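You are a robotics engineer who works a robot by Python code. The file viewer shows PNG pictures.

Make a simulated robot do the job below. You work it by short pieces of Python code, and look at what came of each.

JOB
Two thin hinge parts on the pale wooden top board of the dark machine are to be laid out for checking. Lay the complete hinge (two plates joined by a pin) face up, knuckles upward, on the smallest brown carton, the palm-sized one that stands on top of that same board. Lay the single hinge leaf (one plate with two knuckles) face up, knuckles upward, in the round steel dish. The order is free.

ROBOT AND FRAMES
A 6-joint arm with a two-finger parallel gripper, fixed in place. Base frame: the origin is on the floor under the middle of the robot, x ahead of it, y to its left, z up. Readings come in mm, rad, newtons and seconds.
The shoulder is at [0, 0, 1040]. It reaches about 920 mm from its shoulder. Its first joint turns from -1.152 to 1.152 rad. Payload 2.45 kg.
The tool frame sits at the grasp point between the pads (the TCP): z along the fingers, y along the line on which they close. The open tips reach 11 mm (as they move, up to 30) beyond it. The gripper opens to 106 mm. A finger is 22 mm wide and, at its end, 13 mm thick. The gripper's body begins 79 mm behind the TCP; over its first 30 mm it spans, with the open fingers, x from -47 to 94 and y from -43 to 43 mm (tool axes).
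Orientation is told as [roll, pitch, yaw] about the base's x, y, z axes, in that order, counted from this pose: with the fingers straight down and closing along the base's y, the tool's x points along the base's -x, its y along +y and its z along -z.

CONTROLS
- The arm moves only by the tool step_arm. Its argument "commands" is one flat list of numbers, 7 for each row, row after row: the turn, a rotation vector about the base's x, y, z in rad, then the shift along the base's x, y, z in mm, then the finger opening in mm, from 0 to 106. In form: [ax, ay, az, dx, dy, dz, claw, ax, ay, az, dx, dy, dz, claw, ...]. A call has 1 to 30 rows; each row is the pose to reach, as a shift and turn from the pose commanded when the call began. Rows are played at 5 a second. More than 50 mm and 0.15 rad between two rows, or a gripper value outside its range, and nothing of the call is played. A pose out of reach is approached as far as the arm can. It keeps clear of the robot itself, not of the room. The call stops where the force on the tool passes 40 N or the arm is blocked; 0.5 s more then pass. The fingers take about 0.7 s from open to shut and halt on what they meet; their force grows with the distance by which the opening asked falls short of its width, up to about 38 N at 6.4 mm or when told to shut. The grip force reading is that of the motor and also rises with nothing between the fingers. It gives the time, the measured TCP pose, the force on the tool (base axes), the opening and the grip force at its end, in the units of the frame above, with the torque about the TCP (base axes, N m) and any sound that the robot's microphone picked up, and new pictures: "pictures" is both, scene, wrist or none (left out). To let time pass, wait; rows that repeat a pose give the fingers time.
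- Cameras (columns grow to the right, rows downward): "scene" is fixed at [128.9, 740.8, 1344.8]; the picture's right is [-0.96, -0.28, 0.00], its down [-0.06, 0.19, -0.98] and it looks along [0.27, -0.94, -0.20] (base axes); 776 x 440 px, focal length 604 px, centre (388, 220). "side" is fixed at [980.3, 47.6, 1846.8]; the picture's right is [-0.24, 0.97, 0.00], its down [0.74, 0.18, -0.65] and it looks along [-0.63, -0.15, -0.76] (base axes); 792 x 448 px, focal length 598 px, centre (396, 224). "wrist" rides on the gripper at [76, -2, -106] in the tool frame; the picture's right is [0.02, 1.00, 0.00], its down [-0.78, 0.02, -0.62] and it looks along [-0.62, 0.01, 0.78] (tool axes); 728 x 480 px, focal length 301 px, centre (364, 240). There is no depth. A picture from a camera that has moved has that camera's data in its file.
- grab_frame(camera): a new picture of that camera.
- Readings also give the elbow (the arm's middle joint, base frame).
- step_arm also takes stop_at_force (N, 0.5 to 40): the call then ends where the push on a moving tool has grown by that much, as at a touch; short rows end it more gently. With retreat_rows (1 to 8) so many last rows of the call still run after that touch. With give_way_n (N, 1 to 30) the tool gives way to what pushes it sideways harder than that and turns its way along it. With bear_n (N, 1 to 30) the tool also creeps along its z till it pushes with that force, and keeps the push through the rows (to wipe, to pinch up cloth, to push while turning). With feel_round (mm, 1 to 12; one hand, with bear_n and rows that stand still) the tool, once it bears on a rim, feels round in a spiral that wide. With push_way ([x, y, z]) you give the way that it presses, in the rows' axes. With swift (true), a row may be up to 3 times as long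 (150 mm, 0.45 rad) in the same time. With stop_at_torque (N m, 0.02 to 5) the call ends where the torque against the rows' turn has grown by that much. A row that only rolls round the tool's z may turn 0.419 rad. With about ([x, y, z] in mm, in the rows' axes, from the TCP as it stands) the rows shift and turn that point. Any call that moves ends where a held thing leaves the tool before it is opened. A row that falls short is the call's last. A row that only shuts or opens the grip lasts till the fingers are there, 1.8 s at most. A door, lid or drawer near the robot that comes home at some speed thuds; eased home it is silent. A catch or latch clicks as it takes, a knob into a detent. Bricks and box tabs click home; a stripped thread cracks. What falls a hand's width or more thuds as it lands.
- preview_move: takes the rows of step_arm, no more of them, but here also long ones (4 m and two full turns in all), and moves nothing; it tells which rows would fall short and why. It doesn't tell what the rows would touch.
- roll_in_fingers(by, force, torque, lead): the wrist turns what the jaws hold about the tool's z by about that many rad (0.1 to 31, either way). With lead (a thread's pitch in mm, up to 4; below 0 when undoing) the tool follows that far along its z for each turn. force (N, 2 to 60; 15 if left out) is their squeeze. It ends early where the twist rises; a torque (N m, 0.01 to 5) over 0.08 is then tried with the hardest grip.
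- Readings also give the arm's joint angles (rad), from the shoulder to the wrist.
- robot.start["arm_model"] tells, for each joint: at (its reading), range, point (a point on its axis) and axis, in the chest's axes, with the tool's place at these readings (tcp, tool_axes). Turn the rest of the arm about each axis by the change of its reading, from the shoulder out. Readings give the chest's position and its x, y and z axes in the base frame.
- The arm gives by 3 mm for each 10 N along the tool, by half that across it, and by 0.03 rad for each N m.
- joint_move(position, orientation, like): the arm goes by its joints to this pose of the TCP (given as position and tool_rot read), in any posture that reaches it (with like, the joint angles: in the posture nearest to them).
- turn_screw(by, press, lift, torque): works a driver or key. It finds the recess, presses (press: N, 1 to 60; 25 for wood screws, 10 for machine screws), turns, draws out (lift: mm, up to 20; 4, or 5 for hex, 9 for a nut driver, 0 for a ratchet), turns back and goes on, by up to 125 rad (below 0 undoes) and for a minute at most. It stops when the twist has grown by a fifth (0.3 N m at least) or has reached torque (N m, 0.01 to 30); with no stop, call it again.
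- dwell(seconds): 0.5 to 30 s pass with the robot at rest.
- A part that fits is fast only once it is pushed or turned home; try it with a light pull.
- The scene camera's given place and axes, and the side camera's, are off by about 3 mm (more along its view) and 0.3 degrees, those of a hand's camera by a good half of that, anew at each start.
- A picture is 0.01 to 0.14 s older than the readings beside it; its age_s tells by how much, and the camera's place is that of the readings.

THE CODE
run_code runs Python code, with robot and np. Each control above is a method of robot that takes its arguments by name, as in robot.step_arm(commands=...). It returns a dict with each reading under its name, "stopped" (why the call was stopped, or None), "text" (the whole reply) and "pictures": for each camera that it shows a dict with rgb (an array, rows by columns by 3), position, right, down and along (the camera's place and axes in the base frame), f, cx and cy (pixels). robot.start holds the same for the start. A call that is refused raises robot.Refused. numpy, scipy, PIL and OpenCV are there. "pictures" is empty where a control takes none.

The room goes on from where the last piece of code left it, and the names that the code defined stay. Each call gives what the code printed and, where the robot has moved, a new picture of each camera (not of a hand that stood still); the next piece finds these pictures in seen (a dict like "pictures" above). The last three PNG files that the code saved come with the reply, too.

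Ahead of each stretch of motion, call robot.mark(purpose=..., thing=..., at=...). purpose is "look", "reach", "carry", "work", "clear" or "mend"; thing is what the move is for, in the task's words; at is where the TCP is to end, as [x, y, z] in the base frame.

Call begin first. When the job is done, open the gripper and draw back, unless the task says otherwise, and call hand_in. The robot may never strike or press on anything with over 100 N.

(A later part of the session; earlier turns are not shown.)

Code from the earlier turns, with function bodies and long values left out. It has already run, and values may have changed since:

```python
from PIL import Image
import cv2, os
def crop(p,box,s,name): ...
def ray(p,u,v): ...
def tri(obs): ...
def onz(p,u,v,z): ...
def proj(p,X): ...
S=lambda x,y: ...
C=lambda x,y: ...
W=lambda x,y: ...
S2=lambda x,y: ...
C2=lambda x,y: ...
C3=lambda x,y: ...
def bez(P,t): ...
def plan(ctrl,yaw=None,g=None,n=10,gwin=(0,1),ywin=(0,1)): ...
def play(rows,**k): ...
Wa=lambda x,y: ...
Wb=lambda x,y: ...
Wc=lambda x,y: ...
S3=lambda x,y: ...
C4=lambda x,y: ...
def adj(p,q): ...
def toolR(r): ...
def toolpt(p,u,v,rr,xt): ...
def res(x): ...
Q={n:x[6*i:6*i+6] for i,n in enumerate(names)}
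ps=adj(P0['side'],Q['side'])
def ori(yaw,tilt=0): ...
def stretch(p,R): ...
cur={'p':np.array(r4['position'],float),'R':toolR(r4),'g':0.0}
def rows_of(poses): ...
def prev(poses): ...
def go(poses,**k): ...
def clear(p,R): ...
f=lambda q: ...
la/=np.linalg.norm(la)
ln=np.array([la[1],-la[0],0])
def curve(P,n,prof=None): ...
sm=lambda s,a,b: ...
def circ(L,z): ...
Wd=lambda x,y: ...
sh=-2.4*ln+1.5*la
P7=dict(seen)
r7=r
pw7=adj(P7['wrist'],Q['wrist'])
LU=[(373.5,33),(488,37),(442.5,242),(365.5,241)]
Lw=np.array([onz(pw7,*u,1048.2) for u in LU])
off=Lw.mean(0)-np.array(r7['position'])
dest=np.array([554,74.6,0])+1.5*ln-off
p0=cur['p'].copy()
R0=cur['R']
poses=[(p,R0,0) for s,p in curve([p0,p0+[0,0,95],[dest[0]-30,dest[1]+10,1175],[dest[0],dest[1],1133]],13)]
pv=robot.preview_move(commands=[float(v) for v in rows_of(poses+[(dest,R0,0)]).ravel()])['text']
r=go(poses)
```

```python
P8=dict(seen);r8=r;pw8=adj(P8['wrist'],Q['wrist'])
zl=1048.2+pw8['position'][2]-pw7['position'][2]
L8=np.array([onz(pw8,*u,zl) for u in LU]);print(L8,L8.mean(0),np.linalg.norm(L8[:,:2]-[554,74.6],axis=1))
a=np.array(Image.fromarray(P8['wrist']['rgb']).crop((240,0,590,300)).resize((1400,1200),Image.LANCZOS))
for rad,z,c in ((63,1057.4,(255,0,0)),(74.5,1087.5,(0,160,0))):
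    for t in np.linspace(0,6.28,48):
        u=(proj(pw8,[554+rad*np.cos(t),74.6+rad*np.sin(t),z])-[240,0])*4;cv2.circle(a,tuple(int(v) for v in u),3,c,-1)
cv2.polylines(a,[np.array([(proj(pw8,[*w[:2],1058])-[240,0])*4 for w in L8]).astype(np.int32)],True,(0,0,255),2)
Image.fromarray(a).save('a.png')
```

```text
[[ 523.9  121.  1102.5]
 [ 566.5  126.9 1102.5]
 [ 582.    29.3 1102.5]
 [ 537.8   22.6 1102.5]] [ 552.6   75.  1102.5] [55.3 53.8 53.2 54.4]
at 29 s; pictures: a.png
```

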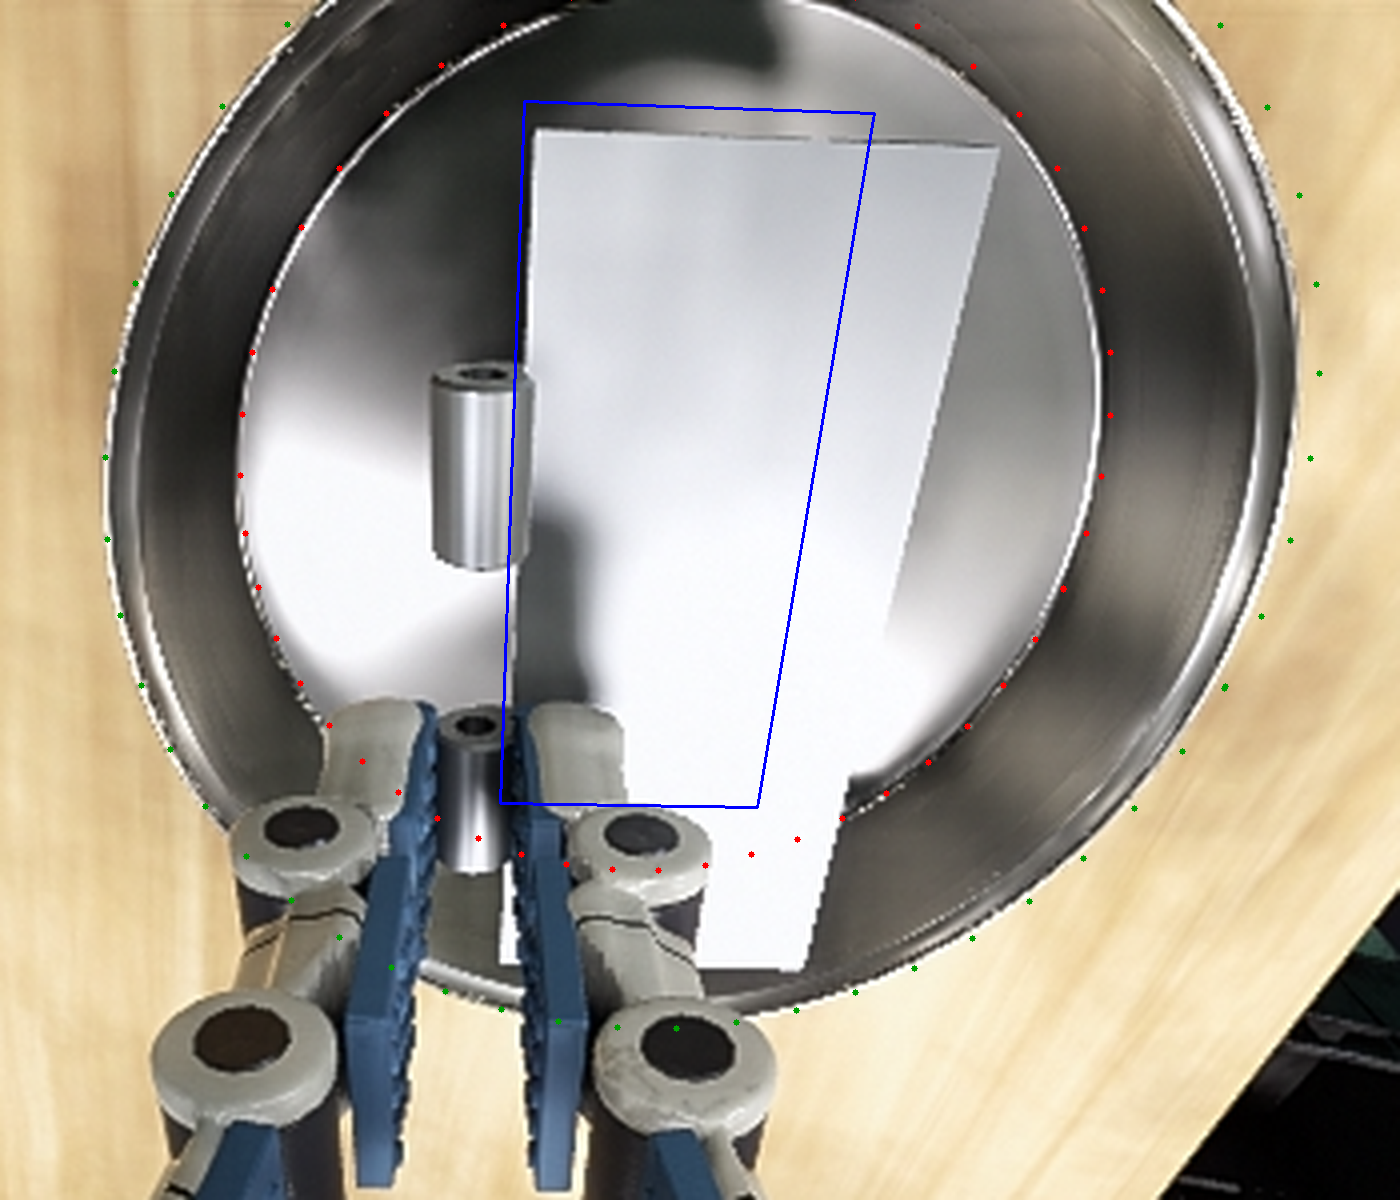

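```python
p0=cur['p'].copy();R0=cur['R']
poses=[(p0+1.5*ln*min(1,d/20)-[0,0,d],R0,0) for d in (5,10,15,20,25,30,35,38.5,41,42.5,44,45,46,47,48,49,50)]
r=go(poses,stop_at_force=2.5)
```

```text
clock: 31.3
position: [530.8, 52.5, 1092.8]
tool_rot: [0.001, -0.002, -1.43]
ft_force: [0.0, -0.1, 0.0]
wrist_torque: [-0.01, -0.05, 0.02]
finger_gap: 9.9
grip_force: 38.2
joint angles: [-0.099, 0.483, 0.0, 1.566, -0.002, 1.569, 1.527]
elbow: [147.4, 15.1, 1316.0]
joints allow a turn about the tool's z of: [1.396, -4.538]
chest position: [0.5, 0.1, 1040.8]
chest axes: [[1.0, 0.0, 0.0], [0.0, 1.0, 0.0], [0.0, 0.0, 1.0]]
stopped in row 11: the force on the tool changed by as much as was asked; the commanded pose now lies on the row's line, as far along as the tool got
at 31 s; pictures: scene, wrist, side
```

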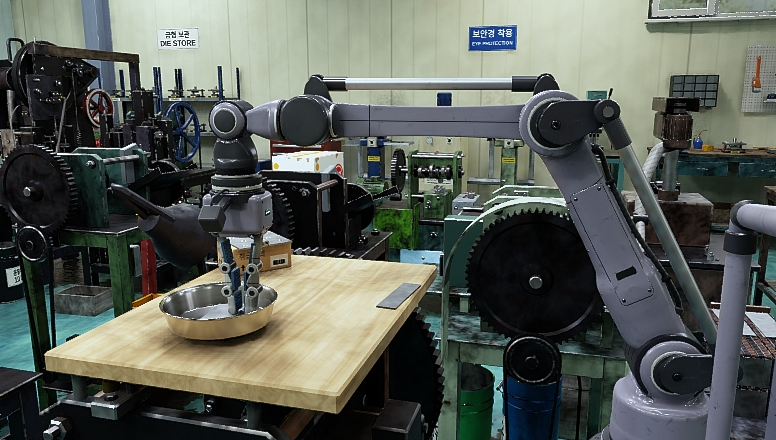

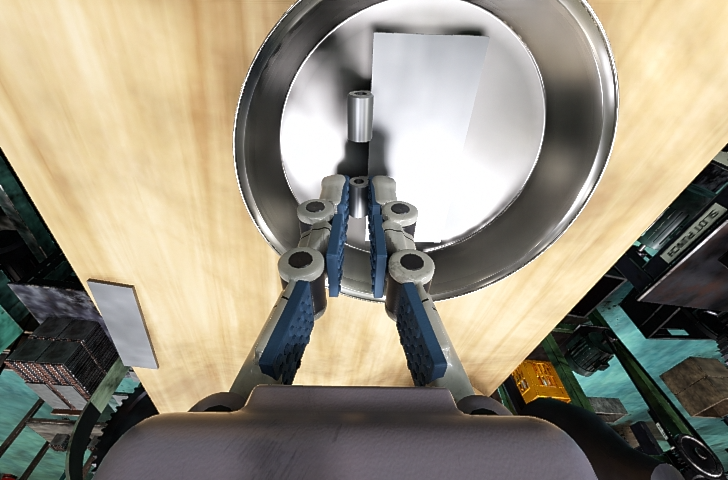

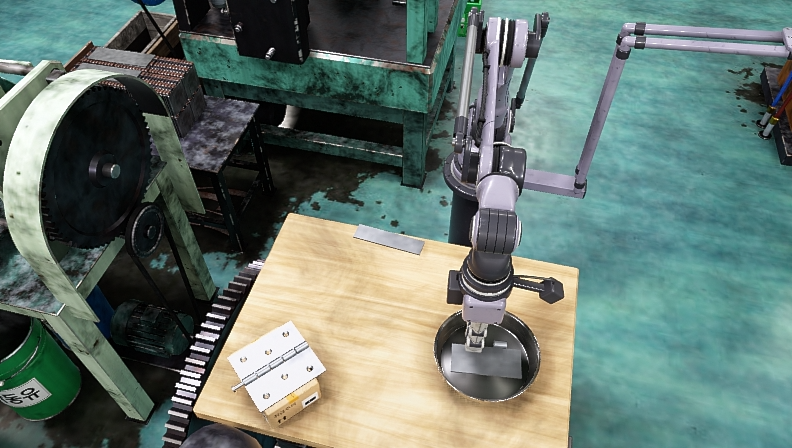

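```python
p0=cur['p'].copy();R0=cur['R'];pe=np.array([450,45,1215.])
poses=[(p0,R0,20)]+[(p,R0,20+86*sm(p[2],1140,1210)) for s,p in curve([p0,p0+[0,0,60],p0+[0,0,105],pe],9)]
print(np.array([[*p,g] for p,_,g in poses]))
pv=robot.preview_move(commands=[float(v) for v in rows_of(poses).ravel()])['text'];print(pv)
assert 'every row is in reach' in pv
robot.mark(purpose='clear',thing='single hinge leaf',at=[float(v) for v in pe])
r=go(poses)
```

```text
[[ 530.8   52.5 1092.8   20. ]
 [ 530.8   52.5 1097.8   20. ]
 [ 530.7   52.5 1112.2   20. ]
 [ 529.6   52.4 1134.2   20. ]
 [ 524.4   51.9 1160.7   45.4]
 [ 510.3   50.6 1185.5   75.9]
 [ 488.9   48.6 1201.7   95.8]
 [ 468.7   46.7 1210.1  106. ]
 [ 454.9   45.5 1213.9  106. ]
 [ 450.    45.  1215.   106. ]]
every row is in reach
clock: 33.9
position: [450.1, 44.8, 1214.8]
tool_rot: [0.002, -0.001, -1.426]
ft_force: [-0.2, -0.1, 0.5]
wrist_torque: [0.0, -0.02, -0.02]
finger_gap: 106.1
grip_force: 0.2
joint angles: [-0.098, 0.264, 0.0, 1.22, -0.002, 1.569, 1.527]
elbow: [79.6, 9.4, 1340.4]
joints allow a turn about the tool's z of: [1.396, -4.538]
chest position: [0.5, 0.1, 1040.8]
chest axes: [[1.0, 0.0, 0.0], [0.0, 1.0, 0.0], [0.0, 0.0, 1.0]]
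at 34 s; pictures: scene, wrist, side
```

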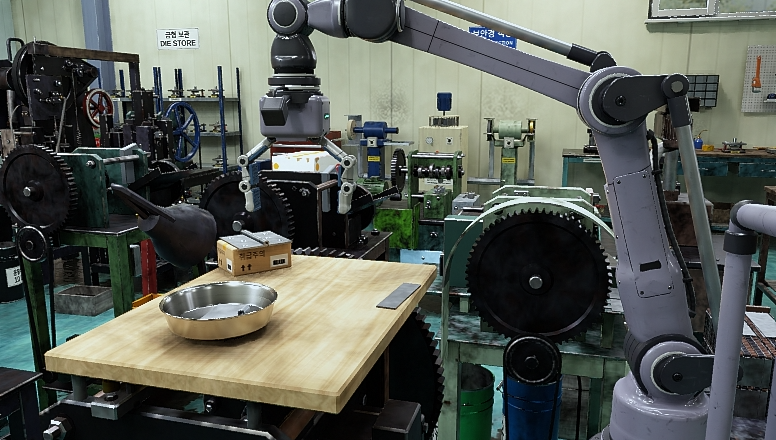

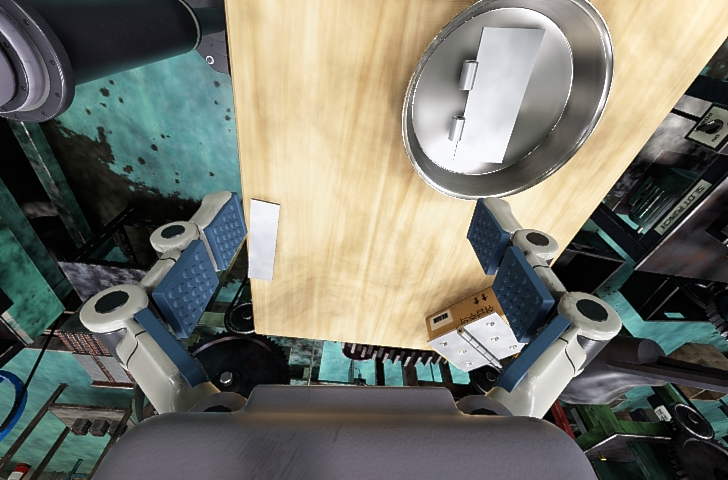

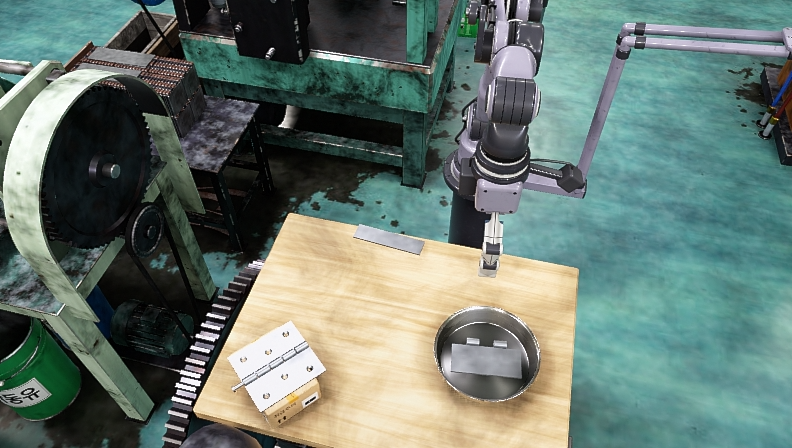

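```python
P9=dict(seen);pw9=adj(P9['wrist'],Q['wrist'])
for a,b in (((483.5,27),(520,349)),((545,29),(522,378.5)),((501.5,163),(450.5,373)),((453,161),(452,343.5))):print(tri([(pw9,*a),(ps,*b)]))
crop(P9['side'],(200,280,560,440),4,'a.png');crop(P9['scene'],(140,210,320,350),7,'b.png');crop(P9['wrist'],(390,0,630,210),5,'c.png')
```

```text
(array([ 526.2,  120.7, 1064.2]), [0.3, 0.3])
(array([ 570.4,  127.8, 1061.9]), [0.6, 0.6])
(array([ 585.6,   28.4, 1061.1]), [1.0, 1.0])
(array([ 540.2,   22.7, 1062.8]), [0.2, 0.2])
at 34 s; pictures: a.png, b.png, c.png
```

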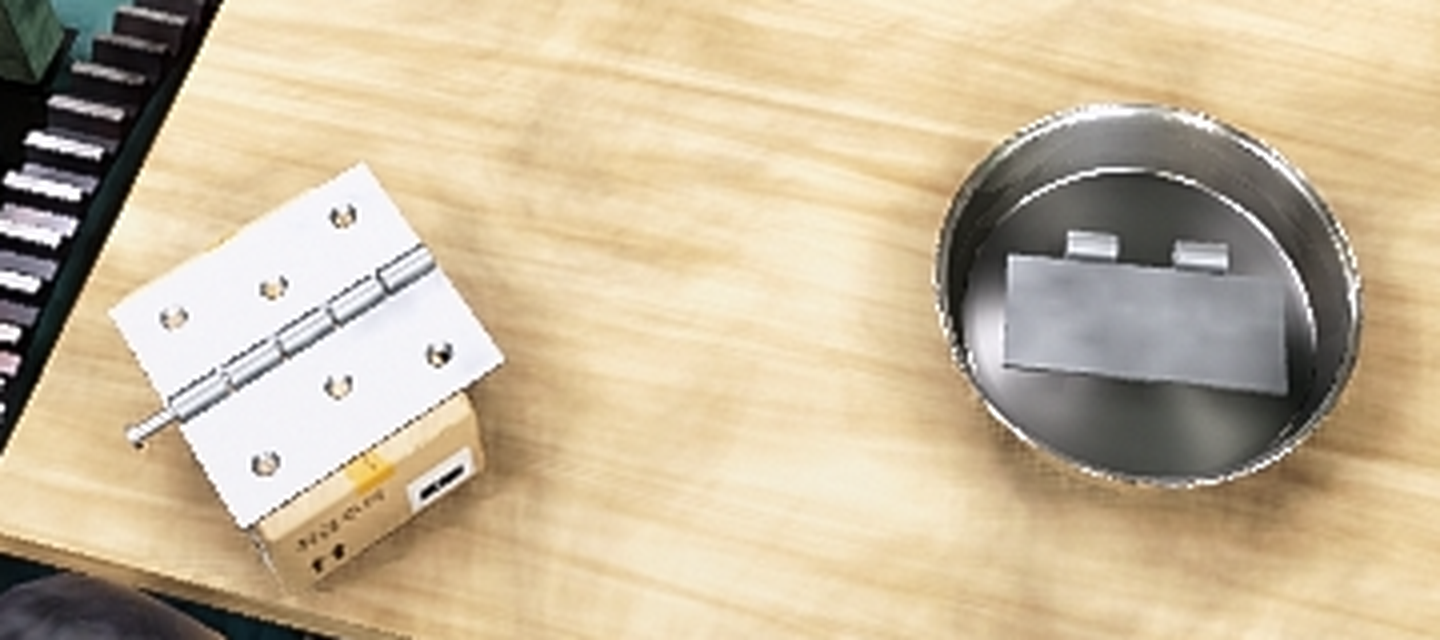

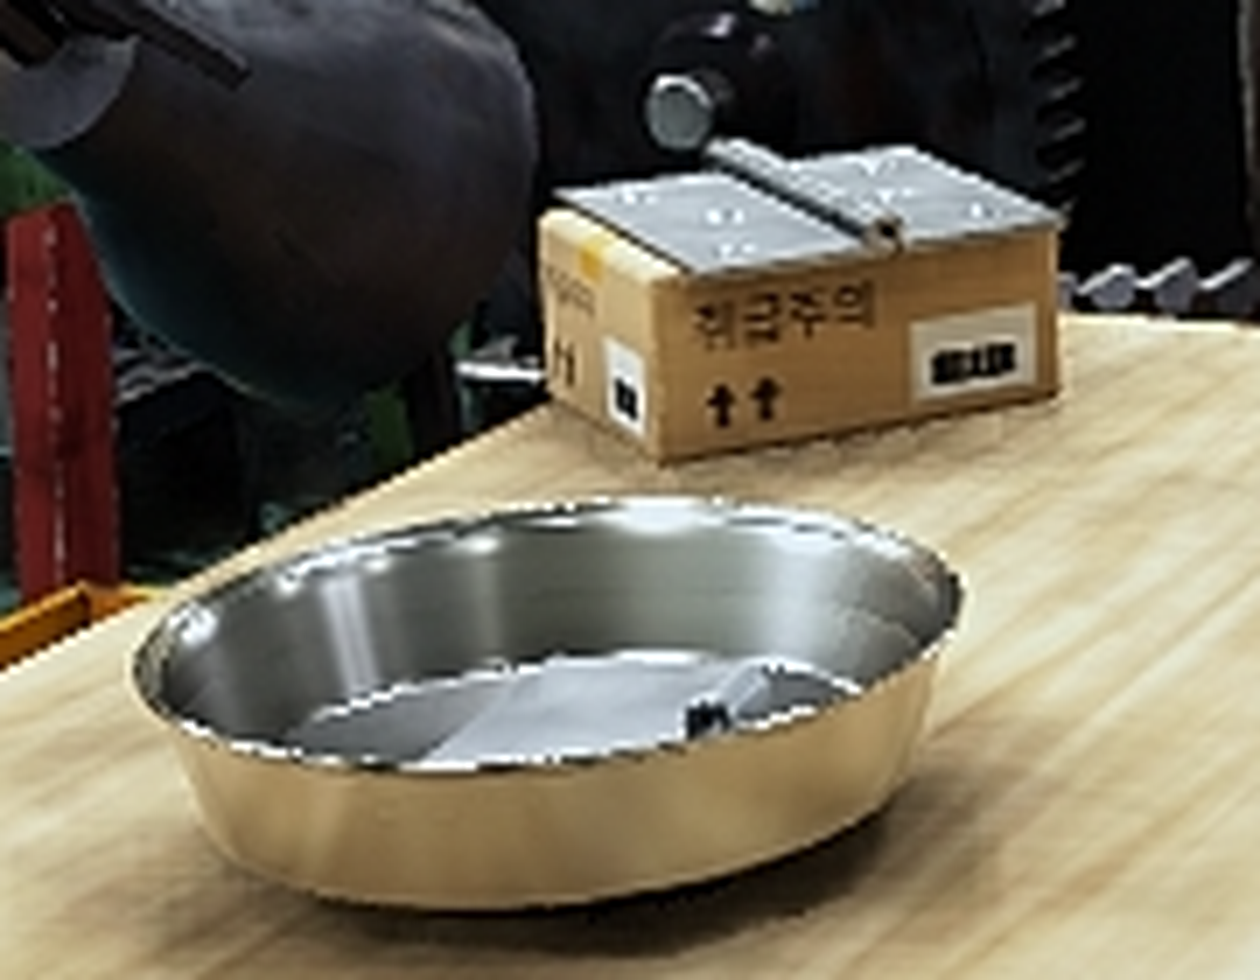

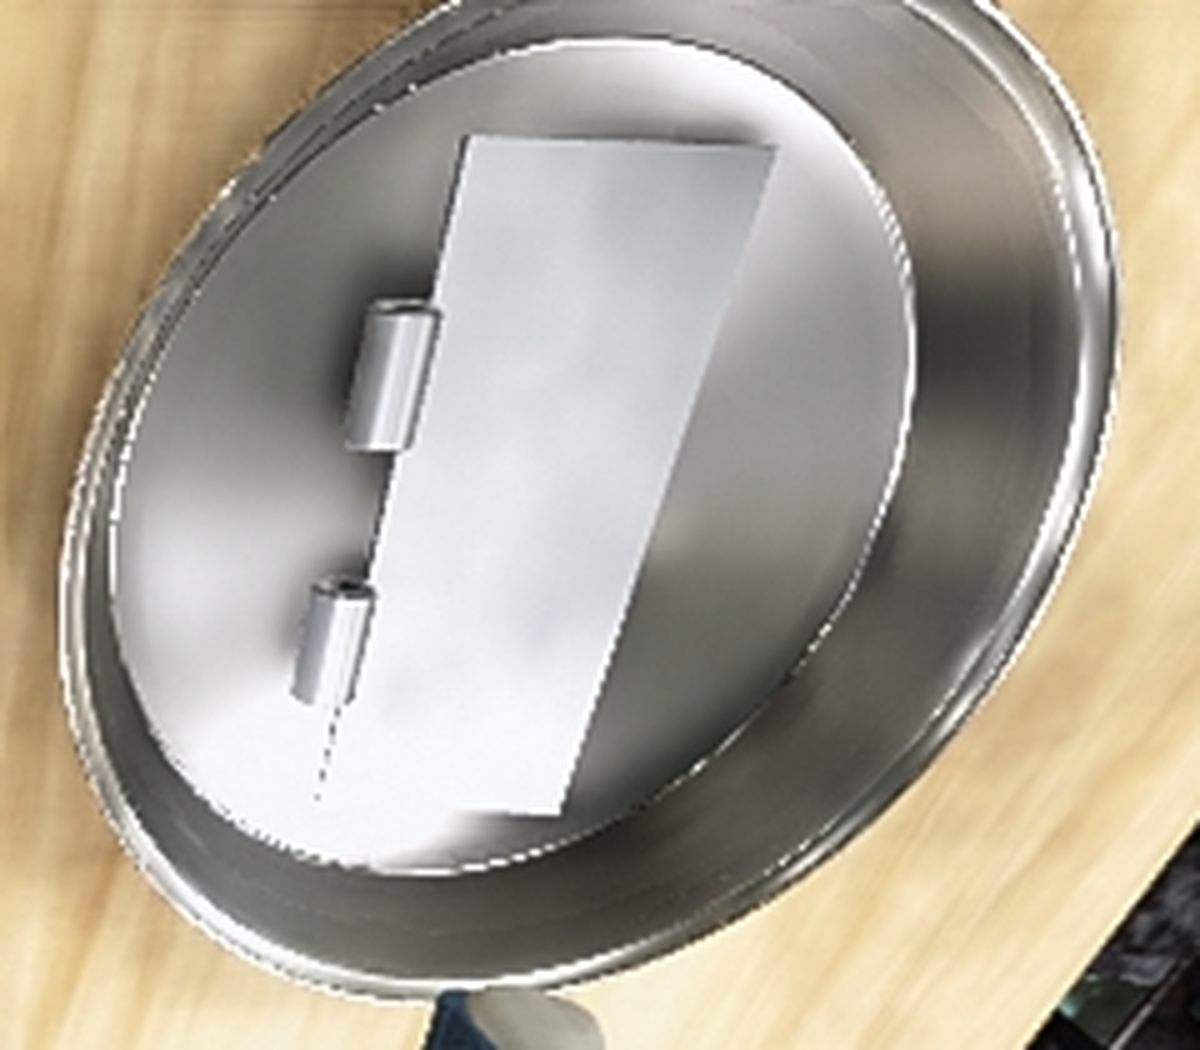

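Request:
hand_in()

```text
Handed in.
```

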